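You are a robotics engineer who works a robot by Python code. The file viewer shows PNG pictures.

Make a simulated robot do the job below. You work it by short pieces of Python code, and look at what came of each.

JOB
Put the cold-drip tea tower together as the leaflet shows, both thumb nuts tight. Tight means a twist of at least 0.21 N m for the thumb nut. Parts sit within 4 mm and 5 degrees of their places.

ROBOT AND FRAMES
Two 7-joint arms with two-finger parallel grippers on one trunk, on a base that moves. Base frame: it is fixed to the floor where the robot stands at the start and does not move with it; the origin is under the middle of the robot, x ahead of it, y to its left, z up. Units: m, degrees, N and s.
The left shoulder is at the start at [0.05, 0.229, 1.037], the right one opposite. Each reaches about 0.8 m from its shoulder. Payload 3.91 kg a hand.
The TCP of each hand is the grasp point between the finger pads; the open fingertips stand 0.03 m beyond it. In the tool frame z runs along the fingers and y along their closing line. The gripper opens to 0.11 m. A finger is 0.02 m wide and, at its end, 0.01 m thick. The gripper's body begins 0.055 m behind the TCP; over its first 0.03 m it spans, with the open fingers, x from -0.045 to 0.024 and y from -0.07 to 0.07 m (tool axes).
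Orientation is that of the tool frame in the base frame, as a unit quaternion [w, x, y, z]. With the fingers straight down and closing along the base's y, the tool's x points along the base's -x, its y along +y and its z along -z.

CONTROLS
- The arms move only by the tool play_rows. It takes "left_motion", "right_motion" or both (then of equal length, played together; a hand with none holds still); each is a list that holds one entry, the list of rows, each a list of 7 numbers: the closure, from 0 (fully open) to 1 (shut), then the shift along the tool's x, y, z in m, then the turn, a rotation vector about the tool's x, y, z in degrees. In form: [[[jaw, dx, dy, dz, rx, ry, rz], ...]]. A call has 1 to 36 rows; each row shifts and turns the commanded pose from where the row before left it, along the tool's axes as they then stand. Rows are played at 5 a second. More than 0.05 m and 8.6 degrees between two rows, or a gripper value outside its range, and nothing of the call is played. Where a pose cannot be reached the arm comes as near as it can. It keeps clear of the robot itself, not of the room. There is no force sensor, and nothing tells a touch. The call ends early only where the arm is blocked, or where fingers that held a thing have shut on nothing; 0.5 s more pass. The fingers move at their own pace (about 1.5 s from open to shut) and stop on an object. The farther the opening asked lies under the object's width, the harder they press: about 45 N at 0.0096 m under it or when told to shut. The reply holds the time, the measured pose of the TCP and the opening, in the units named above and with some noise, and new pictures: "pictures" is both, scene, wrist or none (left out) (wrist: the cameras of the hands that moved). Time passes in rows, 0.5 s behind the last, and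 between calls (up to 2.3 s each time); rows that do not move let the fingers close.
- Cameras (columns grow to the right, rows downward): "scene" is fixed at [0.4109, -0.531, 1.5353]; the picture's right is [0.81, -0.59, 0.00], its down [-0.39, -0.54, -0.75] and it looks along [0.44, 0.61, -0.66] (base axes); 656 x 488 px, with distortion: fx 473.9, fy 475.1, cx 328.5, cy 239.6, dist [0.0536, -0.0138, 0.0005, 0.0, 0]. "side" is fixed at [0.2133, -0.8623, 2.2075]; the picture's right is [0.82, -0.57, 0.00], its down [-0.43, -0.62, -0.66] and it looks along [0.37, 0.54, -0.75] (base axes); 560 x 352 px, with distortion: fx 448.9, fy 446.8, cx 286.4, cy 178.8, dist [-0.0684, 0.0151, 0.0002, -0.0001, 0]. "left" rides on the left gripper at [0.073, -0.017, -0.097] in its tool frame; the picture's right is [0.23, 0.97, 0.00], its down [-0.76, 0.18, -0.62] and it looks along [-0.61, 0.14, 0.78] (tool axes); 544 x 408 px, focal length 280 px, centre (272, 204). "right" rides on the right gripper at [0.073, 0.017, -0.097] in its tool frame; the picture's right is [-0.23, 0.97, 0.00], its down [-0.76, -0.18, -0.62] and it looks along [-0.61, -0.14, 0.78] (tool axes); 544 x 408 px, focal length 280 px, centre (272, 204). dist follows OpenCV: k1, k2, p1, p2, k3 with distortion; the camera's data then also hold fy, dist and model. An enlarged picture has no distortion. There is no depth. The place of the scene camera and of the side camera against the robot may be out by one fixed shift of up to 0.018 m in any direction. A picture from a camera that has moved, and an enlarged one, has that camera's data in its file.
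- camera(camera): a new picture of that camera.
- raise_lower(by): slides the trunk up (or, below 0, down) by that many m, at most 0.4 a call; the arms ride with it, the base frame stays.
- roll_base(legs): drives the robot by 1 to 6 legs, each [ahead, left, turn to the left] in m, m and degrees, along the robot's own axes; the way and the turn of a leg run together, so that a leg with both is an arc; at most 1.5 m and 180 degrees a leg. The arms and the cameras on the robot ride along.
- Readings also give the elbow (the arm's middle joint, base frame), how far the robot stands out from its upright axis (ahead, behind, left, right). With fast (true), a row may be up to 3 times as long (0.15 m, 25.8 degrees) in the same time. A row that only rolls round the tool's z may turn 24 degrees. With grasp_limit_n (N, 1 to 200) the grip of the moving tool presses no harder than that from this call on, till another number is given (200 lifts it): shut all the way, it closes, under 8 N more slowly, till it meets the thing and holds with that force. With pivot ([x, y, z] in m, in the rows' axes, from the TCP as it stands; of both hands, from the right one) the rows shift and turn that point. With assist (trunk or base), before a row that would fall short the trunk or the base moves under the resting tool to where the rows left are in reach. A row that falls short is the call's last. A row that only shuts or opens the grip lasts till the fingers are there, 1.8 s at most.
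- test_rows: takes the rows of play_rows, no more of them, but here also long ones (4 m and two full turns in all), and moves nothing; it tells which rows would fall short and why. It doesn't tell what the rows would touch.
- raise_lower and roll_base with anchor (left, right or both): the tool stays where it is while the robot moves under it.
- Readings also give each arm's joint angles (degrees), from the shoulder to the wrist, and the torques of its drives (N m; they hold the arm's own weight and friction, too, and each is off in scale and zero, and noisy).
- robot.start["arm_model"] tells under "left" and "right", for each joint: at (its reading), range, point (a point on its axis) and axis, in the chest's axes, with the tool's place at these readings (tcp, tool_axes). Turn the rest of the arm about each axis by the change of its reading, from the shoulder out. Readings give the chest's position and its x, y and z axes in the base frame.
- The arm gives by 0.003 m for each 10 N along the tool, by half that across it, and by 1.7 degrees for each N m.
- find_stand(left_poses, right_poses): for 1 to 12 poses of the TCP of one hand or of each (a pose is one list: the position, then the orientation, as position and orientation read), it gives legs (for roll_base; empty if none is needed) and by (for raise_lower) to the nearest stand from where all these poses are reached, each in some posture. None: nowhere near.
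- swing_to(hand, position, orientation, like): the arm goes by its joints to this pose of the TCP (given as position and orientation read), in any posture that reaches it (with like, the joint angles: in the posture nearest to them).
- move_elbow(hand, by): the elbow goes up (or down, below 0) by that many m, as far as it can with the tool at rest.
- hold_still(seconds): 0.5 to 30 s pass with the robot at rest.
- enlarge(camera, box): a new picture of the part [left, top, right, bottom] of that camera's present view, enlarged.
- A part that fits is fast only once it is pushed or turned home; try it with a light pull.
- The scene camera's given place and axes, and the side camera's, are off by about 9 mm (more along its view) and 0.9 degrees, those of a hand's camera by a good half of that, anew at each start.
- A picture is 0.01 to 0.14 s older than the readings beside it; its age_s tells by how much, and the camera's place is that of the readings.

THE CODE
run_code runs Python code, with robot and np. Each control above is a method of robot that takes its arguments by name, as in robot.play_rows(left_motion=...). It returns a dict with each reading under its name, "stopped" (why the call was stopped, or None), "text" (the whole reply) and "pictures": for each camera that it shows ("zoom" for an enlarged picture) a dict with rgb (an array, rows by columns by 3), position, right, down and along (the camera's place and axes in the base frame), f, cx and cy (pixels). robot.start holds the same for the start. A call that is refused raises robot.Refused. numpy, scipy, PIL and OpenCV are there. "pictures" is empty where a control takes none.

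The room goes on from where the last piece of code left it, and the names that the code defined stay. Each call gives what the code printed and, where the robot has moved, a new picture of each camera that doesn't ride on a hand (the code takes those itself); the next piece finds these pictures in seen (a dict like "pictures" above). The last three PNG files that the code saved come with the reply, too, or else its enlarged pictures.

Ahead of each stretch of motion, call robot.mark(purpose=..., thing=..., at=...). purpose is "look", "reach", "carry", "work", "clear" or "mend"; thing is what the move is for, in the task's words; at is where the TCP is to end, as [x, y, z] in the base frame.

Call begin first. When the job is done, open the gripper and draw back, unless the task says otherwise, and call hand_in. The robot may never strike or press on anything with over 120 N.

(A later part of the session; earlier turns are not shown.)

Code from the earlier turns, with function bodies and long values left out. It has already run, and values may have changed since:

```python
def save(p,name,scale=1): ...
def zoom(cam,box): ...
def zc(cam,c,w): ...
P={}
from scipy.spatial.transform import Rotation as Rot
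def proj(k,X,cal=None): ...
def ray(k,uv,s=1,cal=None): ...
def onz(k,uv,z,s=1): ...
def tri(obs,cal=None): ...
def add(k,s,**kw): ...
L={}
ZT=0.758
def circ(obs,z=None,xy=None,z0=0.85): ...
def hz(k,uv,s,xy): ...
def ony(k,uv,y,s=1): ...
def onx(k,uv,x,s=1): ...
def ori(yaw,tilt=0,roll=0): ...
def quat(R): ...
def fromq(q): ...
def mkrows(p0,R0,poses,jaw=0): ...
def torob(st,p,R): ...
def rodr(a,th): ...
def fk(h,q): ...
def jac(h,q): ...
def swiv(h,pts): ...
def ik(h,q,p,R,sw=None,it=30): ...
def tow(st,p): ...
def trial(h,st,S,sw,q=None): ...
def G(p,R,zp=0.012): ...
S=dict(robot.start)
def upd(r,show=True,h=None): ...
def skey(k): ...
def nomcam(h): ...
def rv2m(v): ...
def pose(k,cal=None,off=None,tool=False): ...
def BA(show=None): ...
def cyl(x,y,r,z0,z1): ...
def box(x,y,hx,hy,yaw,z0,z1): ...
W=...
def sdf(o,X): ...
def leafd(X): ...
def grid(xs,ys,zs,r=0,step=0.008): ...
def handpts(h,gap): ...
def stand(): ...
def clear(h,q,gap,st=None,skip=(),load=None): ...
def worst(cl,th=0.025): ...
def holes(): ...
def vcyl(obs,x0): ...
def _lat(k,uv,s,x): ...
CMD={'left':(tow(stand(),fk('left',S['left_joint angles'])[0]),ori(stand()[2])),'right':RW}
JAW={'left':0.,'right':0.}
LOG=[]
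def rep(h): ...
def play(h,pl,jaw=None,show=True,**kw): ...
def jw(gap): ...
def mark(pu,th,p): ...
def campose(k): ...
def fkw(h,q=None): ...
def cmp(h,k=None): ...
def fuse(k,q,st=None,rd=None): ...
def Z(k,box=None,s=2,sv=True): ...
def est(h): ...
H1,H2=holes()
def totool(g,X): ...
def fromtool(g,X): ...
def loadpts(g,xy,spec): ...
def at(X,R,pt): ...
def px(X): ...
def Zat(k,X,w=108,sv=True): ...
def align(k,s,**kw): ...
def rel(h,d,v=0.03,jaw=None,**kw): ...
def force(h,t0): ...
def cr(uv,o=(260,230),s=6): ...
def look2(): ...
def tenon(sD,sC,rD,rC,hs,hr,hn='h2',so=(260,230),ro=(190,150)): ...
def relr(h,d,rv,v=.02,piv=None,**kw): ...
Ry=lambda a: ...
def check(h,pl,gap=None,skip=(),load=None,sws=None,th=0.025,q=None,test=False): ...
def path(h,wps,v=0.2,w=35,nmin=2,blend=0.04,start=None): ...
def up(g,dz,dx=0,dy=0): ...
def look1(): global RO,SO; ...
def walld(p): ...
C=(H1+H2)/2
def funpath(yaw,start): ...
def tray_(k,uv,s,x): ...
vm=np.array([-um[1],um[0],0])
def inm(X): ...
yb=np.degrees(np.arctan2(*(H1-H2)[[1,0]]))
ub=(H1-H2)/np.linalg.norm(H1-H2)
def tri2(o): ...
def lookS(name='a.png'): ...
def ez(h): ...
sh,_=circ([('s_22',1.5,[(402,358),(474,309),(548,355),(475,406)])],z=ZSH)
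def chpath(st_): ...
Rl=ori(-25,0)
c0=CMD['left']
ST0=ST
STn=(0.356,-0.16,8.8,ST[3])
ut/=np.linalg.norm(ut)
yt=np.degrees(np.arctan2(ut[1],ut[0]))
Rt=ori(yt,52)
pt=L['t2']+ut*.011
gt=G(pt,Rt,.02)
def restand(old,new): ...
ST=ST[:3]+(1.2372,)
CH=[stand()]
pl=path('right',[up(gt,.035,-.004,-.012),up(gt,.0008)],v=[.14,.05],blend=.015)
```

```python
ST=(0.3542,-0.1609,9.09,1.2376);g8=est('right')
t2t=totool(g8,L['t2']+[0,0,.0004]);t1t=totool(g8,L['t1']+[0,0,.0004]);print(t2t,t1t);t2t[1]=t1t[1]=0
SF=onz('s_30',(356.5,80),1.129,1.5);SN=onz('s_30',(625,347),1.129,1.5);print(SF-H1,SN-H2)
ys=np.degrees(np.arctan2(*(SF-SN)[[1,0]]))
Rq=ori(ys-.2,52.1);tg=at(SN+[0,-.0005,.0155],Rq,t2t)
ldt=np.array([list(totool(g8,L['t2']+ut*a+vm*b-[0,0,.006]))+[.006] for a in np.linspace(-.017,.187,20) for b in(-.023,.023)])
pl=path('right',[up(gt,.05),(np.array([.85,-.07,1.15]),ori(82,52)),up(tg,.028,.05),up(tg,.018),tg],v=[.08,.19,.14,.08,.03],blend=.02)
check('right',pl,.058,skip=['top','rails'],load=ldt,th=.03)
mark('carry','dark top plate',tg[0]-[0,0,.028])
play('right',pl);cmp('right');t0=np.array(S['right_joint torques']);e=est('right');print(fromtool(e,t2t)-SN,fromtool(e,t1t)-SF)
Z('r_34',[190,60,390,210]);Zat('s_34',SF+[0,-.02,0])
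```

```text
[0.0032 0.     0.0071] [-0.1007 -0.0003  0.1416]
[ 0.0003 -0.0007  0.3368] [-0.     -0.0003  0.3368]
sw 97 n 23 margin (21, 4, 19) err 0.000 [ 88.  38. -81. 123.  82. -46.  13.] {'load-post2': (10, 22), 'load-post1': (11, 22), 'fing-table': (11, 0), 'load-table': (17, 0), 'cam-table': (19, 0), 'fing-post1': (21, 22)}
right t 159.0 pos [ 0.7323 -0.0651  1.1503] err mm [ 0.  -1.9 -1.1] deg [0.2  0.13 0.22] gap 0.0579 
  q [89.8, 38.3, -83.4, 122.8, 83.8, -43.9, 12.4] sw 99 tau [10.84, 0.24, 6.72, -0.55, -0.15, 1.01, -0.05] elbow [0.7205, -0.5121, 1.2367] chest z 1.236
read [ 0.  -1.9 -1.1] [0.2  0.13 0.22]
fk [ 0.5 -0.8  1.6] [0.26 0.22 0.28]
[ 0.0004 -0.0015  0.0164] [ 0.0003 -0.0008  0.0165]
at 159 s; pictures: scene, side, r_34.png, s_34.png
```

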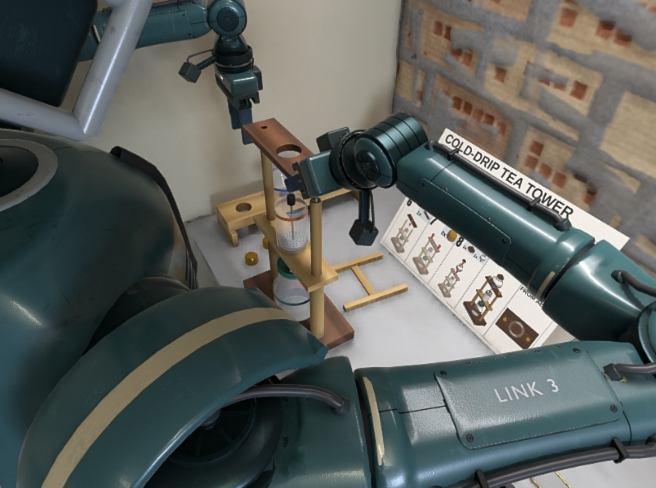

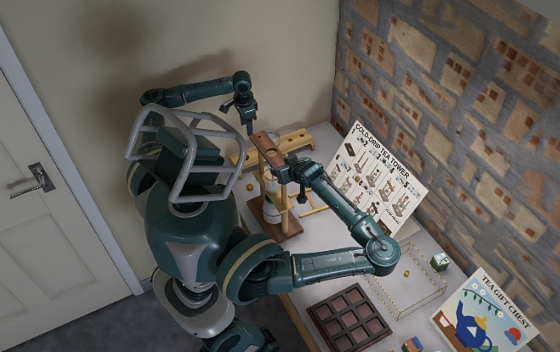

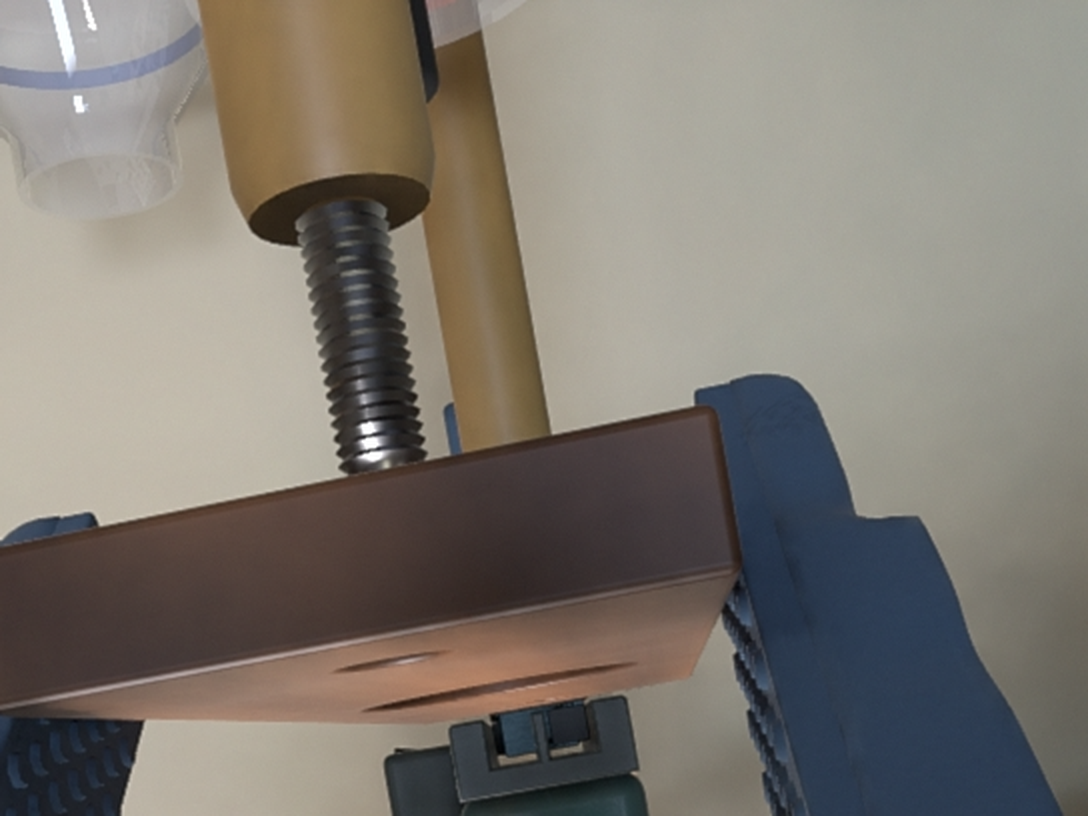

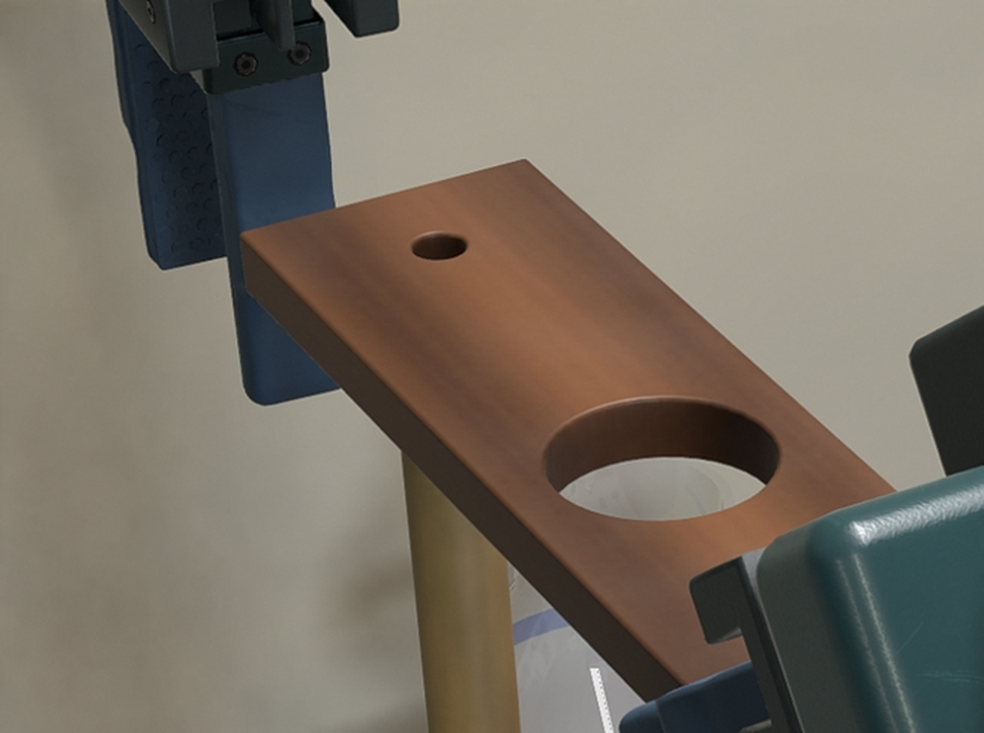

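```python
hf,e1=tri2([('r_34',(547,700),2),('s_34',(439,245),1.5)]);hcn,e2=tri2([('r_34',(499,687),2),('s_34',(662,458),1.5)])
sb,e3=tri2([('r_34',(339,210),2),('s_29',(720,185),1.5)])
pf_,_=vcyl([('r_34',2,[(453,400),(544,400),(486,50)]),('s_30',1.5,[(337,170),(393,170)])],SF)
print('far hole',hf-SF,e1,'far post',pf_[:2]-SF[:2],pf_[2],_);print('centre',hcn-(SF+SN)/2,e2,'near stud base',sb-SN,e3)
hn=hf-ub*.17;print(hz('r_34',(391,661.5),2,hn),hz('r_34',(383,467),2,hn),hz('r_34',(339,210),2,hn))
print('far lat',hz('r_34',(547,700),2,SF),hz('r_34',(498.5,400),2,SF))
```

```text
far hole [-0.0013 -0.0052  0.0176] [array([ 0.4, -0.4]), array([ 0.5, -0.5])] far post [-0.0017 -0.0036] 0.008825538813313926 [-0.1 -0.3  0.2  0.1  0.1]
centre [-0.0006 -0.0051  0.0173] [array([ 0.6, -0.5]), array([ 0.5, -0.4])] near stud base [-0.0029 -0.0048 -0.0202] [array([ 4.9, -7.2]), array([ 2.5, -3.5])]
(1.1467, 0.0006) (1.1309, -0.0015) (1.1096, -0.0016)
far lat (1.1465, -0.0004) (1.0871, -0.0011)
at 159 s; pictures: none, as the robot has not moved
```

```python
relr('right',[-.0018,.0013,-.002],[0,0,-.45],piv=SN);cmp('right')
Z('r_34',[190,60,390,210]);Zat('s_34',SF+[0,-.02,0])
```

```text
right t 159.7 pos [ 0.7306 -0.0626  1.1497] err mm [ 0.2 -0.7  0.3] deg [-0.01  0.28  0.19] gap 0.0579 
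  q [89.8, 37.8, -83.7, 123.3, 82.1, -44.1, 14.5] sw 100 tau [10.6, -0.87, 6.38, -0.53, -0.18, 0.92, -0.03] elbow [0.7203, -0.5119, 1.2368] chest z 1.236
read [ 0.2 -0.7  0.3] [-0.01  0.28  0.19]
fk [-0.5 -0.1  1.4] [0.04 0.27 0.24]
at 160 s; pictures: scene, side, r_34.png, s_34.png
```

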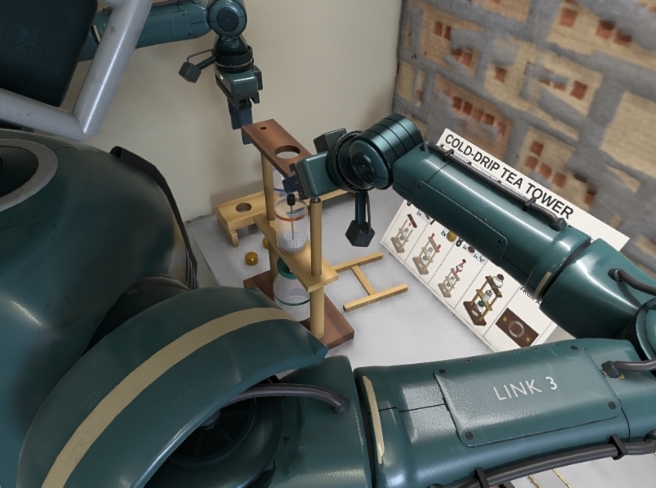

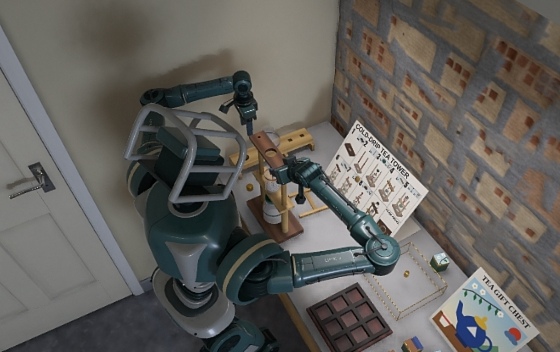

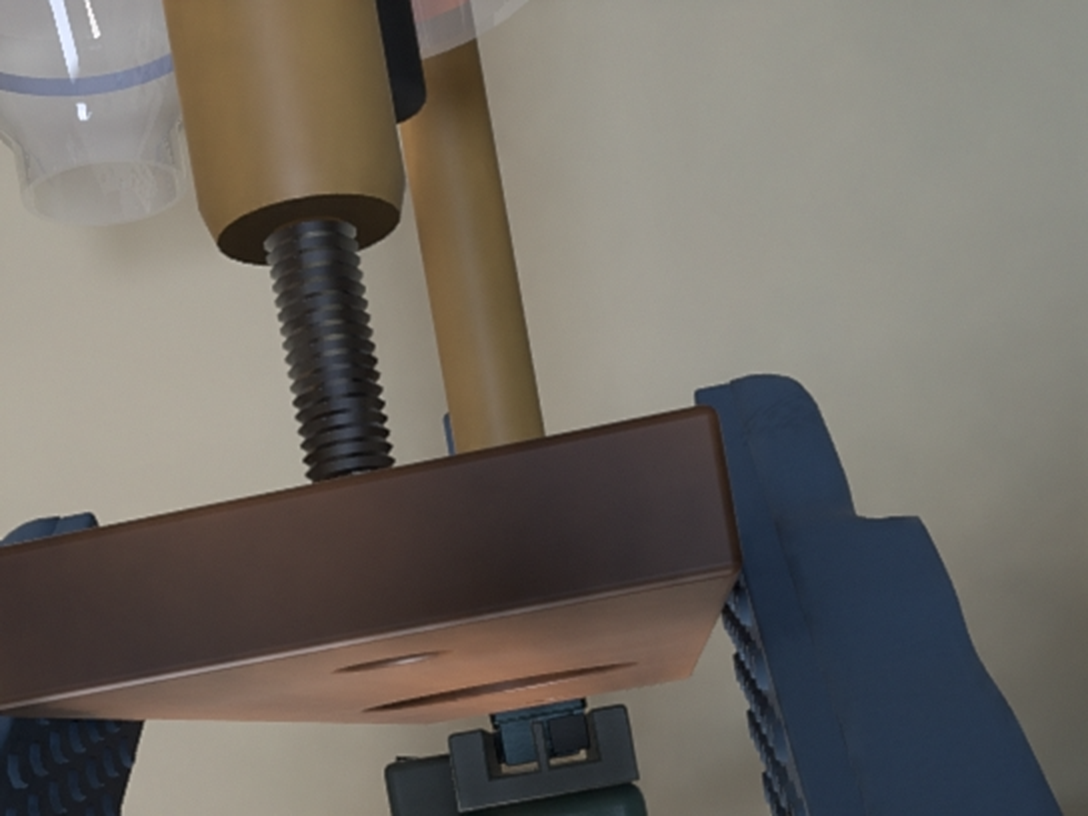

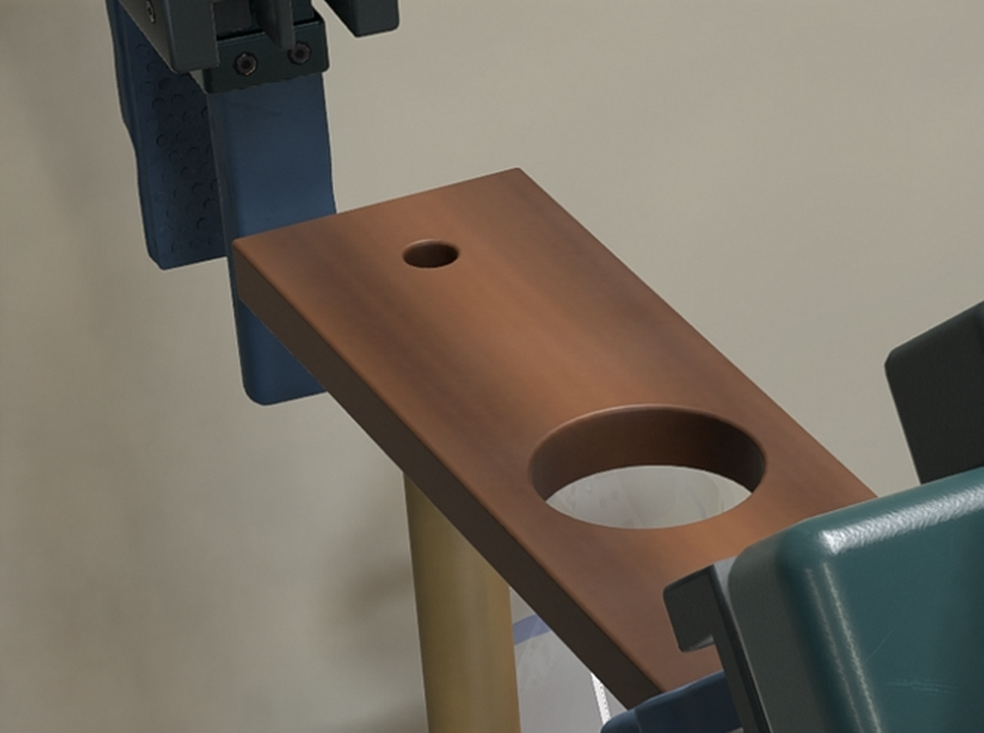

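```python
a=hz('r_34',(391,661.5),2,SN)[1]-hz('r_34',(349,468),2,SN)[1];b=hz('r_34',(547,700),2,SF)[1]-hz('r_34',(492,400),2,SF)[1];c=hz('s_34',(430.5,253),1.5,SF);print(a,b,c)
dy=(0.885*b-c[1])/.466;print(dy)
if max(abs(a),abs(b),abs(dy))<.0012:
    c0=CMD['right'];R_=Rot.from_euler('z',np.degrees((b-a)/.17)*.7,degrees=True)*c0[1];d=np.array([-a*.8,-dy*.7,0])
    play('right',path('right',[(c0[0]+d+[0,0,-.0003],R_),(c0[0]+d+[0,0,-.007],R_)],v=[.004,.015],blend=.001));cmp('right');print(force('right',t0))
    Z('r_34',[190,60,390,210],s=1.5)
```

```text
-0.0007 -0.0004999999999999999 (1.1423, -0.0004)
-9.120171673819719e-05
right t 161.2 pos [ 0.732  -0.061   1.1417] err mm [ 1.   0.8 -0.7] deg [-0.01  0.21  0.29] gap 0.0579 
  q [88.9, 37.8, -84.2, 123.2, 80.9, -43.6, 14.4] sw 99 tau [10.7, -0.5, 6.62, -0.36, -0.18, 0.99, -0.01] elbow [0.7205, -0.5131, 1.2316] chest z 1.236
read [ 1.   0.8 -0.7] [-0.01  0.21  0.29]
fk [0.3 0.2 1.3] [0.04 0.17 0.15]
[-0.   1.3 -0.8]
at 161 s; pictures: scene, side, r_34.png
```

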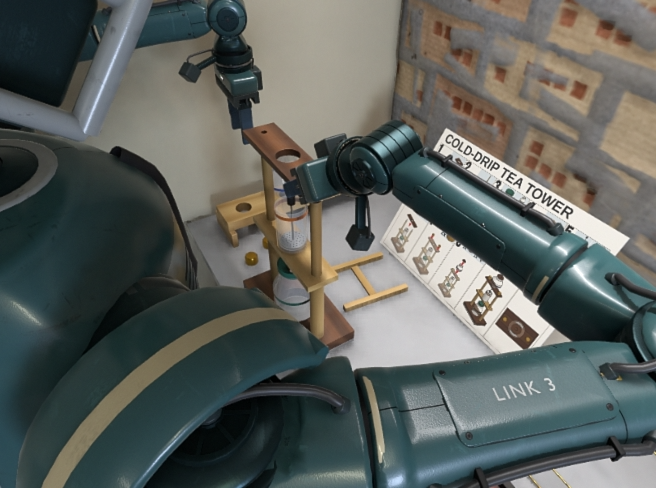

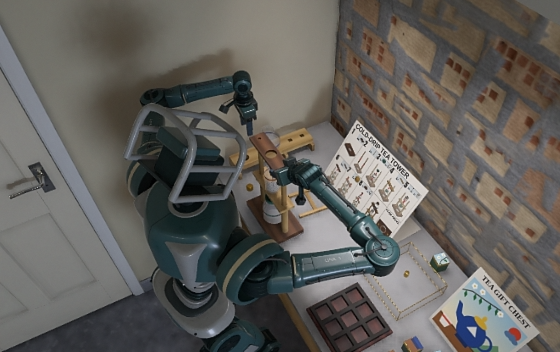

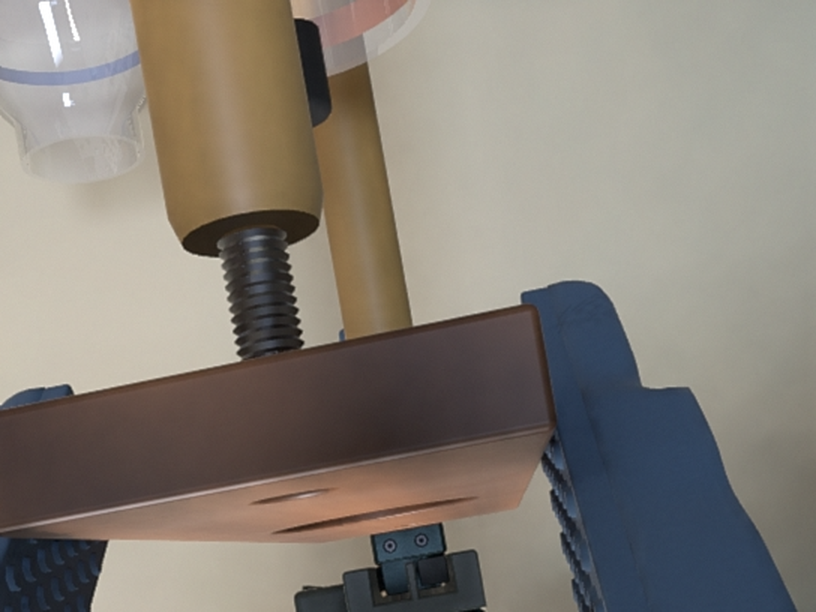

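```python
rel('right',[0,0,-.0195],v=.03);cmp('right');print(force('right',t0))
Z('r_34',[190,60,390,210],s=1.5);Zat('s_34',SF+[0,-.02,0])
```

```text
right t 162.6 pos [ 0.7322 -0.0611  1.1222] err mm [ 1.2  0.7 -0.7] deg [0.27 0.12 0.25] gap 0.0579 
  q [86.5, 38.1, -85.5, 123.6, 77.6, -42.0, 14.6] sw 99 tau [10.44, -0.07, 5.97, 0.0, 0.05, 0.47, -0.11] elbow [0.7242, -0.5119, 1.2219] chest z 1.236
read [ 1.2  0.7 -0.7] [0.27 0.12 0.25]
fk [-0.5 -0.1  2.6] [0.35 0.12 0.25]
[-1.3 -2.4 -1.6]
at 163 s; pictures: scene, side, r_34.png, s_34.png
```

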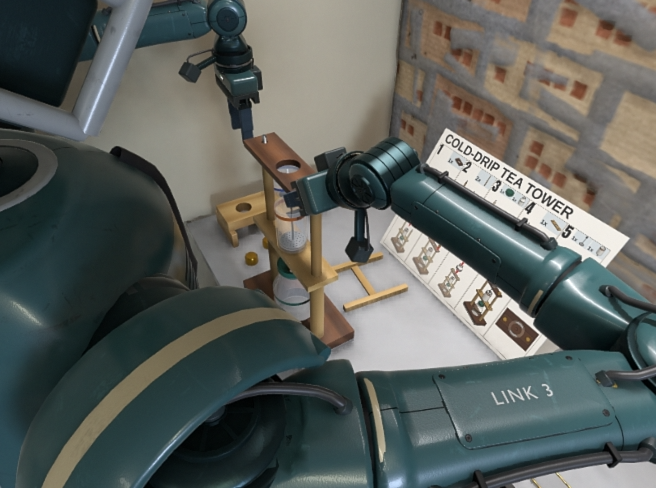

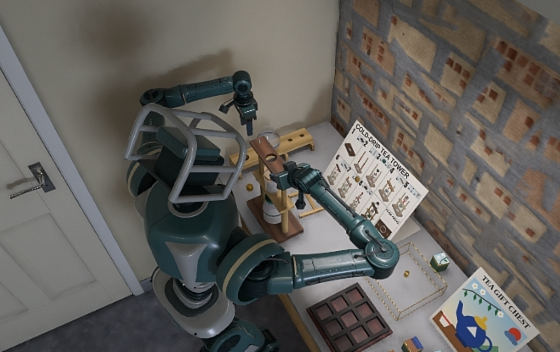

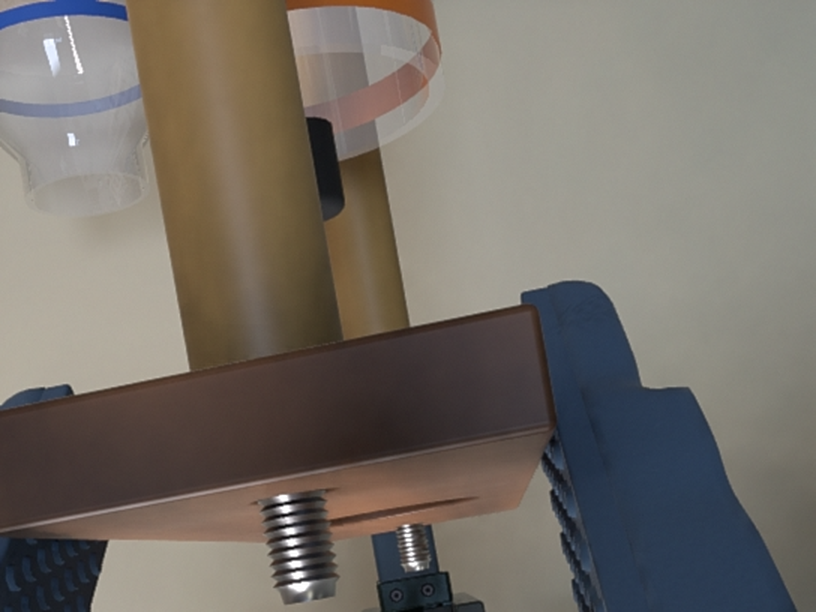

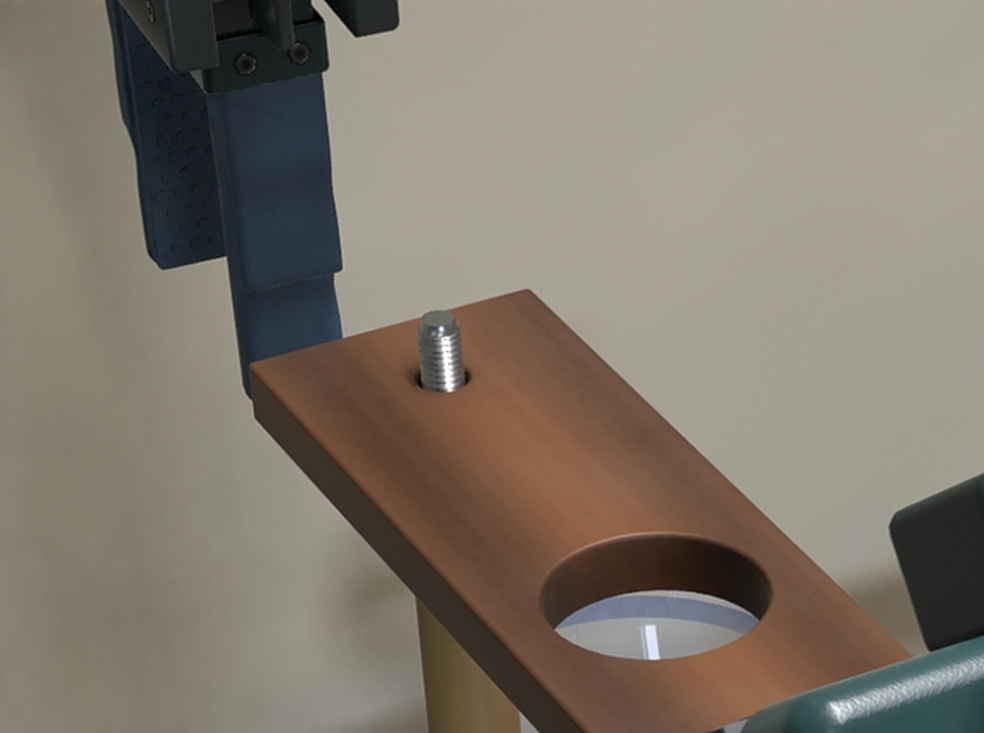

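```python
RO_=(np.array([.80,-.215,1.12]),ori(97,52))
mark('clear','dark top plate',RO_[0])
play('right',[CMD['right']],jw(.075),show=False)
W['top']=[box(C[0],C[1],.029,.108,-4.8,1.1048,1.117)]
c0=CMD['right'];pl=path('right',[(c0[0]-ub*.065+[0,0,.003],c0[1]),RO_],v=[.09,.14],blend=.02)
check('right',pl,.075);play('right',pl);cmp('right')
Z('r_35',[210,130,350,235]);Z('l_35',[205,0,325,90]);Z('s_35',[235,120,345,215])
```

```text
sw 80 n 11 margin (14, 4, 4) err 0.000 [ 80.  60. -78. 111. 123. -56. -48.] {'fing-top': (7, 0)}
right t 165.8 pos [ 0.8017 -0.2155  1.1184] err mm [ 1.7 -0.5 -1.6] deg [0.58 0.14 0.  ] gap 0.0747 
  q [79.5, 60.6, -77.7, 110.8, 123.1, -55.3, -48.7] sw 80 tau [9.77, 0.23, 6.06, 0.19, 0.4, 0.6, -0.01] elbow [0.6455, -0.6098, 1.2085] chest z 1.238
read [ 1.7 -0.5 -1.6] [0.58 0.14 0.  ]
fk [ 0.7 -0.5 -1.4] [ 0.47  0.15 -0.11]
at 166 s; pictures: scene, side, r_35.png, l_35.png, s_35.png
```

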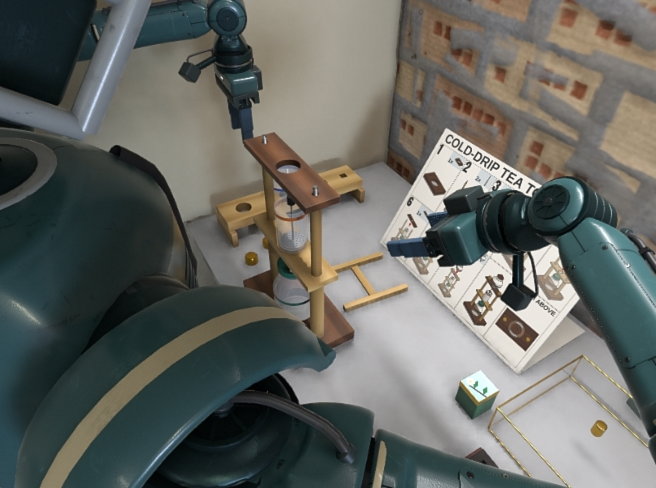

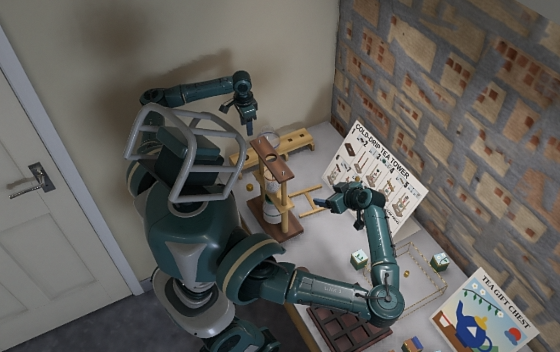

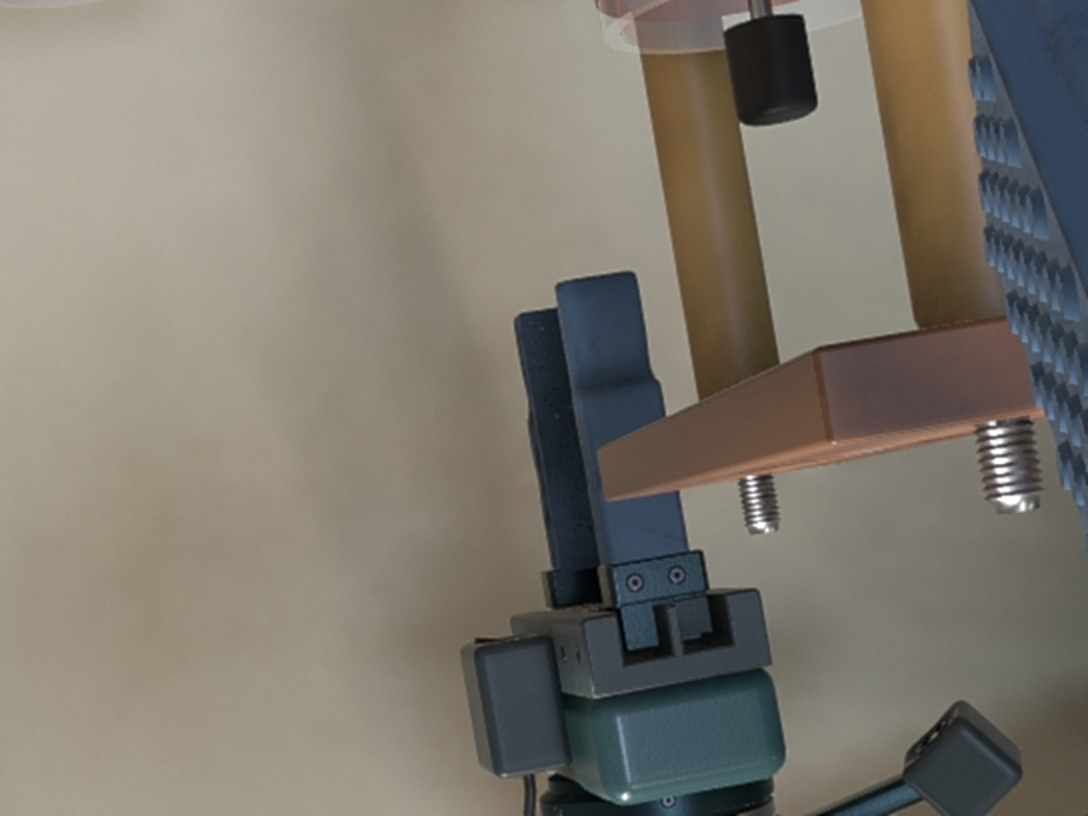

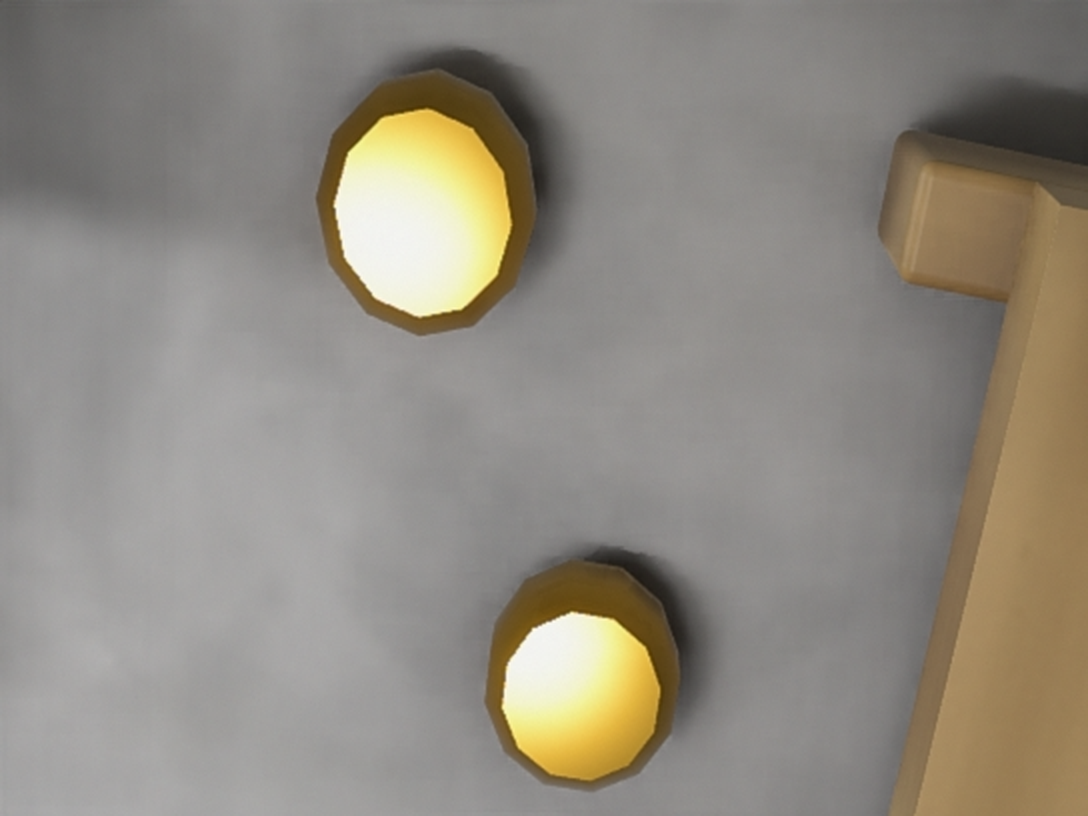

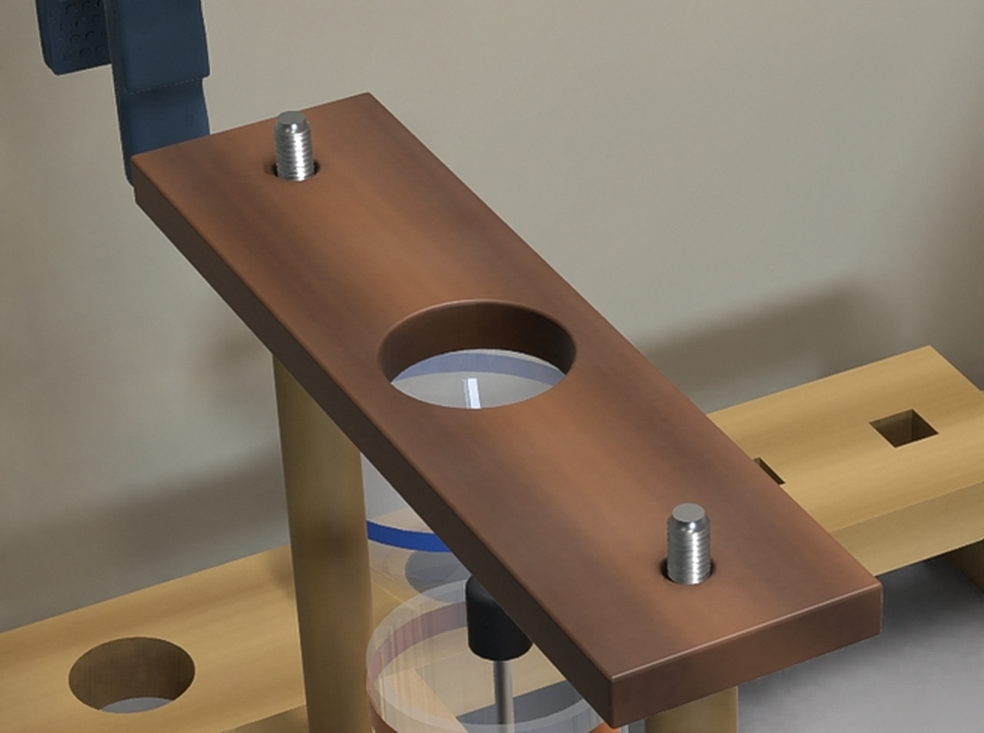

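```python
V={'n1':[(427,108),(474,128),(504,172),(513,228),(498,279),(463,309),(419,317),(376,299),(344,258),(333,204),(347,152),(382,117)],'n2':[(573,611),(614,618),(646,648),(662,691),(657,735),(631,768),(593,781),(552,776),(519,749),(502,707),(507,663),(533,628)]}
NUT={}
for n in V:
    X=tri([('l_35',np.mean(V[n],0),2)]+([('s_17',(100,267),1.5)] if n=='n1' else [('s_rack',(468,591),1.5),('l_22',(60,215),2)]))
    v=np.array([onz('l_35',uv,X[2],2) for uv in V[n]]);c=v.mean(0);an=np.degrees(np.angle(np.mean(np.exp(12j*np.arctan2(v[:,1]-c[1],v[:,0]-c[0])))))/12
    NUT[n]=(c,(an+15)%30);print(n,X,c,'flat normal',(an+15)%30,np.linalg.norm(v-c,axis=1).mean())
SF,e1=tri2([('r_35',(764,531),2),('s_35',(291,118),1.5)]);SN,e2=tri2([('r_35',(1016,510),2),('s_35',(688,512),1.5)]);print(SF,e1,SN,e2)
th_,_=circ([('s_35',1.5,[(377,355),(476,298),(578,351),(477,409)])],z=1.117);print(th_)
n1=NUT['n1'][0];Rn=ori(120+NUT['n1'][1]);gn=(np.array([n1[0],n1[1],ZT+.004+.03]),Rn)
pl=path('left',[(np.array([.765,.265,.97]),ori(50)),(np.array([.75,.24,.86]),Rn),up(gn,.04),gn],v=.15,w=45,blend=.02)
q=check('left',pl,.055,th=.035)
Rq=ori(112);tg=(np.array([SF[0],SF[1],SF[2]+.034+.003]),Rq)
pl2=path('left',[up(gn,.04,0,.005),(np.array([.745,.245,.9]),Rn),(np.array([.745,.235,1.17]),Rn),up(tg,.025,0,.03),up(tg,.015),tg],v=[.1,.18,.18,.14,.07,.03],blend=.02,start=gn)
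q=check('left',pl2,.03,th=.035,q=q,skip=['n1','table'])
pl3=[(tg[0]-[0,0,.015],ori(112-a)) for a in range(55,331,55)]
q=check('left',pl3,.03,th=.035,q=q)
print(robot.test_rows(left_motion=[mkrows(*CMD['left'],pl[1::2]+pl2[::2]+[tg]+pl3,.5)])['text'])
```

```text
n1 [0.7421 0.2162 0.7804] [0.7419 0.2164 0.7804] flat normal 12.706336161478271 0.012168229296861718
n2 [0.8025 0.2415 0.7798] [0.8024 0.2415 0.7798] flat normal 24.96815232531651 0.012243547899796646
[0.7462 0.1084 1.1298] [array([ 0. , -0.1]), array([ 0. , -0.1])] [ 0.7321 -0.0598  1.1297] [array([ 0.6, -0.8]), array([ 0.3, -0.6])]
[0.7396 0.0252 1.117  0.0203]
sw 94 n 21 margin (9, 7, 18) err 0.000 [ 60.  52. -95.  85.  72. -61. 163.] {'fing-table': (4, 20), 'fing-n2': (7, 20), 'fing-n1': (12, 19), 'fing-rack': (21, 16), 'body-rack': (31, 20), 'cam-shelf': (34, 18), 'body-shelf': (34, 17), 'cam-post2': (35, 10)}
sw 85 n 23 margin (6, 6, 13) err 0.000 [  97.   48.  -77.  106.  100. -106.  163.] {'fing-post2': (9, 22), 'fing-n2': (18, 0), 'fing-top': (20, 22), 'body-rack': (33, 0), 'body-shelf': (34, 2), 'cam-shelf': (34, 2)}
sw 78 n 6 margin (4, 6, 5) err 0.000 [  87.   46.  -67.  107.   95. -111. -166.] {'fing-post2': (5, 1), 'fing-top': (5, 1)}
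every row is in reach
at 166 s; pictures: scene, side
```

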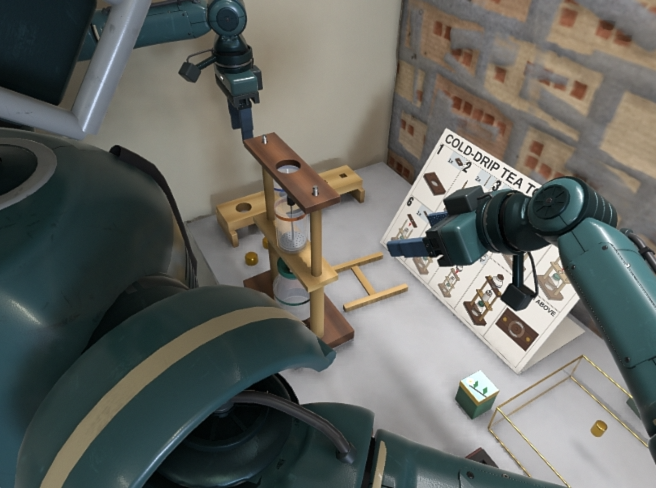

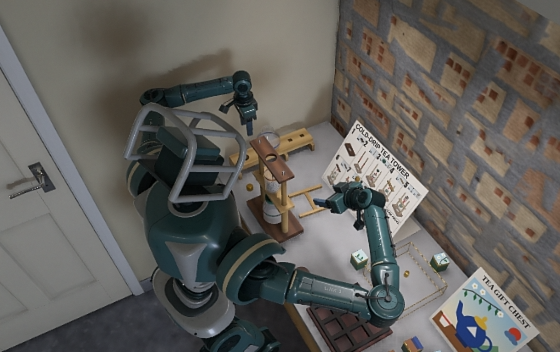

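```python
ST=(0.3542,-0.1609,9.09,1.2370)
pl=path('left',[(np.array([.765,.265,.97]),ori(50)),(np.array([.75,.24,.86]),Rn),up(gn,.026,.001,-.0015)],v=.15,w=45,blend=.02)
mark('reach','first thumb nut',gn[0])
def play(h,pl,jaw=None,show=True,**kw):
    for i in range(0,len(pl),36):
        seg=pl[i:i+36]; rows=mkrows(*CMD[h],seg)
        for j,rw in enumerate(rows):
            rw[0]=float(JAW[h] if jaw is None else jaw if np.isscalar(jaw) else jaw[i+j])
            rw[1:]=[0.0 if abs(v)<1e-9 else v for v in rw[1:]]
        r=upd(robot.play_rows(**{h+'_motion':[rows]},**kw),False); CMD[h]=(np.array(seg[-1][0]),seg[-1][1]); JAW[h]=rows[-1][0]
        LOG.append((h,CMD[h],dict(S)))
        if r['stopped']: print(r['text']); raise RuntimeError('stopped')
    if show: rep(h)
    return r
pl=path('left',[(np.array([.765,.265,.97]),ori(50)),(np.array([.75,.24,.86]),Rn),up(gn,.026,.001,-.0015)],v=.15,w=41,blend=.02)
play('left',pl,jw(.045));cmp('left');Z('l_36',[190,100,360,230])
```

```text
left t 171.1 pos [0.7437 0.2179 0.8178] err mm [ 0.8  3.  -0.2] deg [-0.2  -0.16 -0.1 ] gap 0.0447 
  q [62.0, 54.2, -93.3, 89.1, 72.6, -63.9, 163.1] sw 92 tau [10.74, 2.34, 5.6, 2.6, -0.21, 0.04, -0.34] elbow [0.5016, 0.3364, 1.1427] chest z 1.238
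read [ 0.8  3.  -0.2] [-0.2  -0.16 -0.1 ]
fk [-0.   3.7 -0.6] [-0.09 -0.3   0.06]
at 171 s; pictures: scene, side, l_36.png
```

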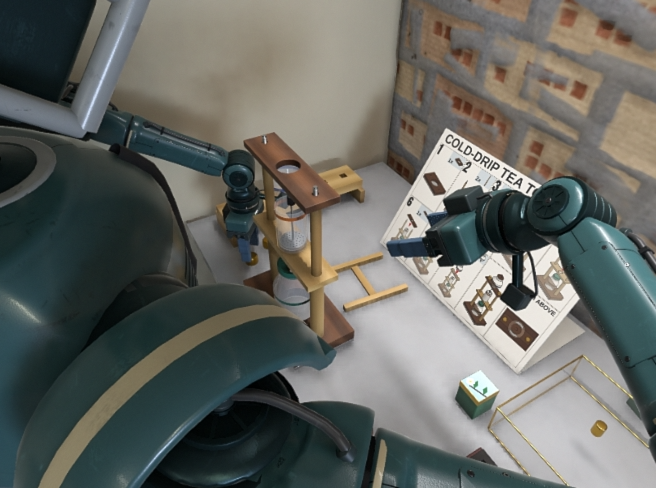

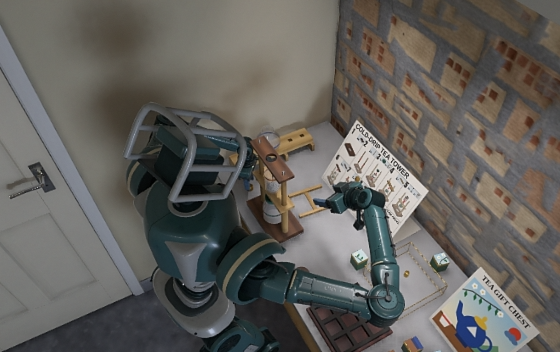

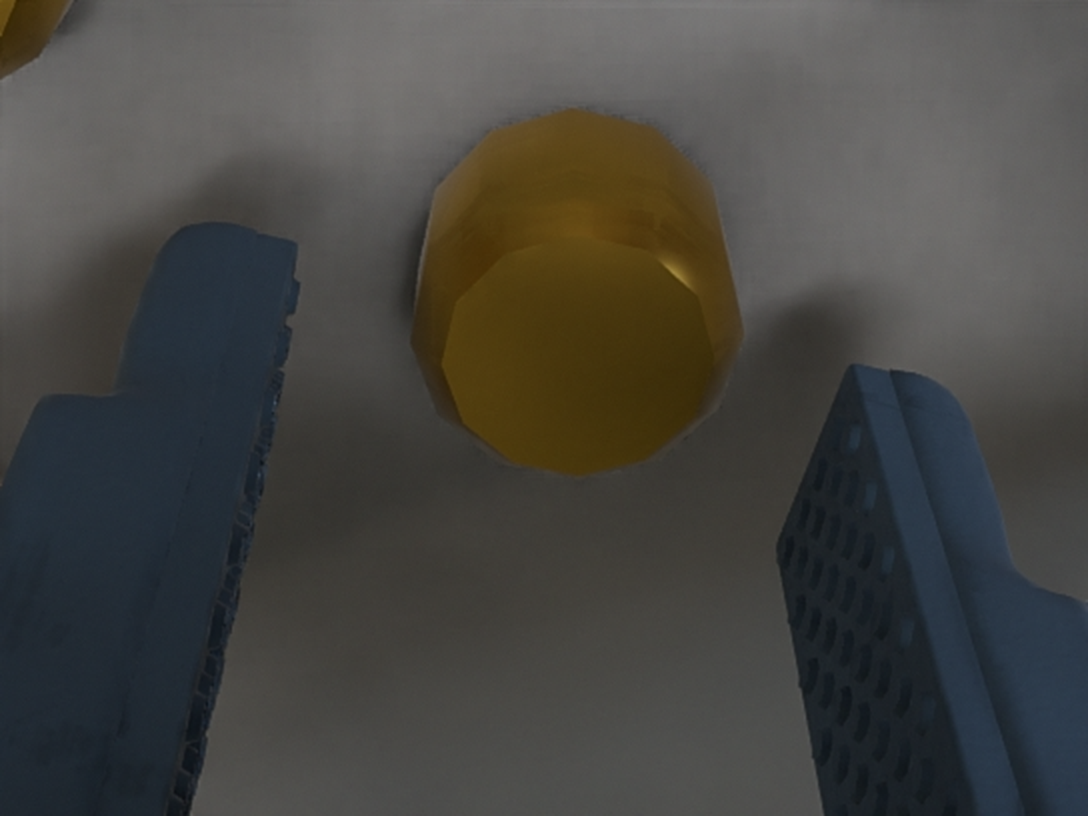

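```python
e=P['l_36']['tcp'];X=onz('l_36',(577,361),.780,2);print(X,n1,totool(e,X),totool(e,n1))
X=(X+n1)/2;d=X-fromtool(e,[0,0,.015]);print(d)
c0=CMD['left'];play('left',path('left',[up(c0,-.006,d[0],d[1]),up(c0,gn[0][2]-e[0][2],d[0],d[1])],v=.04,blend=.002));cmp('left')
play('left',[CMD['left']],1.0,grasp_limit_n=30);cmp('left');g9=est('left');Z('l_37',[190,130,360,260])
```

```text
[0.7422 0.2163 0.78  ] [0.7419 0.2164 0.7804] [0.0004 0.0022 0.0376] [0.0001 0.0024 0.0372]
[-0.0014 -0.0018 -0.0224]
left t 172.6 pos [0.7412 0.2163 0.7923] err mm [-0.3  3.3 -0.1] deg [-0.2  -0.16 -0.1 ] gap 0.0447 
  q [59.3, 52.0, -93.6, 85.8, 71.3, -61.2, 162.8] sw 93 tau [9.62, 2.57, 5.47, 2.2, -0.34, 0.32, -0.22] elbow [0.5058, 0.3291, 1.1303] chest z 1.238
read [-0.3  3.3 -0.1] [-0.2  -0.16 -0.1 ]
fk [ 0.1  2.6 -0.7] [-0.07 -0.3  -0.05]
left t 173.6 pos [0.7412 0.2162 0.7923] err mm [-0.3  3.2 -0.1] deg [-0.2  -0.16 -0.1 ] gap 0.0286 
  q [59.3, 52.0, -93.6, 85.8, 71.3, -61.2, 162.9] sw 93 tau [10.48, 3.01, 5.59, 2.78, -0.21, 0.12, -0.24] elbow [0.5058, 0.3291, 1.1303] chest z 1.238
read [-0.3  3.2 -0.1] [-0.2  -0.16 -0.1 ]
fk [ 0.1  2.6 -0.7] [-0.07 -0.3   0.05]
at 174 s; pictures: scene, side, l_37.png
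```

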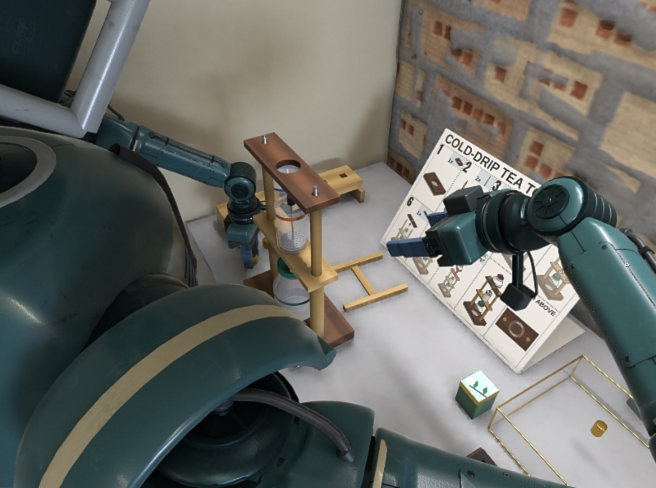

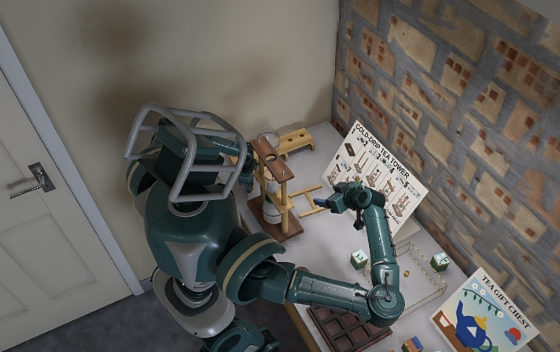

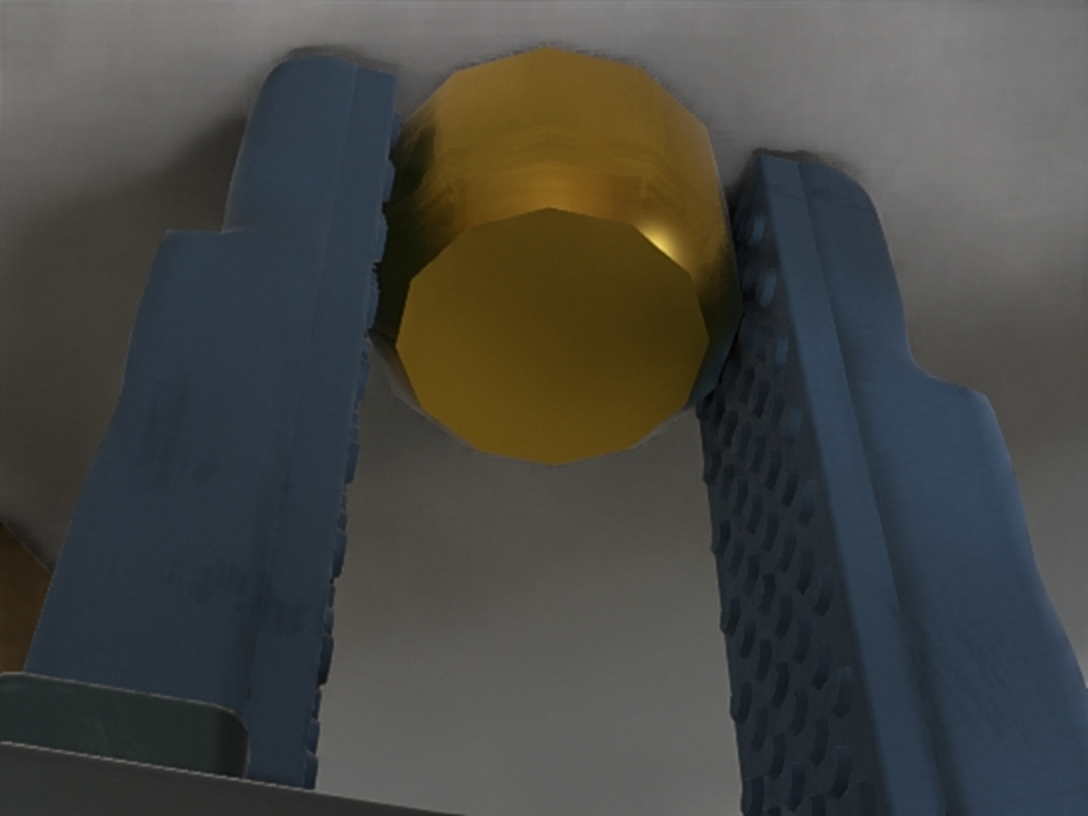

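```python
def nuttool(k,uv,s=2):
    p=P[k];c,R=pose(k,tool=True);d=R@np.array([(uv[0]/s-p['cx'])/p['f'],(uv[1]/s-p['cy'])/p['f'],1]);return c,d
nt=totool(P['l_37']['tcp'],onz('l_37',(553,344),.780,2));print(nt)
CMD['left']=(CMD['left'][0]+[-.0008,.0028,-.0005],Rot.from_rotvec([-.08,-.18,0],degrees=True)*CMD['left'][1])
nb=np.array([nt[0],0,nt[2]+.022])
SF=onz('s_35',(291,118),1.1292,1.5);SN=onz('s_35',(688,512),1.1292,1.5);print(SF,SN)
tg=at(SF+[0,0,.003],ori(112),nb)
pl2=path('left',[up(gn,.04,0,.005),(np.array([.745,.24,.9]),Rn),(np.array([.745,.23,1.165]),Rn),up(tg,.022,0,.03),up(tg,.012),tg],v=[.1,.19,.19,.14,.07,.025],blend=.02)
check('left',pl2,.03,skip=['n1','table'])
mark('carry','first thumb nut',tg[0]-[0,0,.004])
play('left',pl2);cmp('left');t0=np.array(S['left_joint torques']);print(fromtool(est('left'),nb)-SF)
BRF=[265,165,355,233];BSF=[212,90,322,172]
Z('r_38',BRF);Z('s_38',BSF);Z('l_38',[190,90,360,220],s=1.5)
```

```text
[-0.0004  0.0001  0.0119]
[0.7467 0.1094 1.1292] [ 0.7324 -0.0593  1.1292]
sw 84 n 22 margin (5, 6, 15) err 0.000 [  96.   47.  -76.  106.  100. -107.  163.] {'fing-post2': (9, 21), 'fing-n2': (19, 0), 'fing-top': (19, 21)}
left t 178.2 pos [0.7494 0.1077 1.1664] err mm [ 2.6 -1.3  0.3] deg [0.22 0.13 0.02] gap 0.0285 
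  q [106.2, 47.8, -88.4, 105.4, 104.3, -100.4, 161.8] sw 93 tau [11.38, -0.61, 6.5, 0.01, -0.31, 0.22, -0.29] elbow [0.5465, 0.3197, 1.299] chest z 1.2357
read [ 2.6 -1.3  0.3] [0.22 0.13 0.02]
fk [ 1.4 -0.8  1.1] [ 0.21  0.22 -0.15]
[ 0.0015 -0.0008  0.0039]
at 178 s; pictures: scene, side, r_38.png, s_38.png, l_38.png
```

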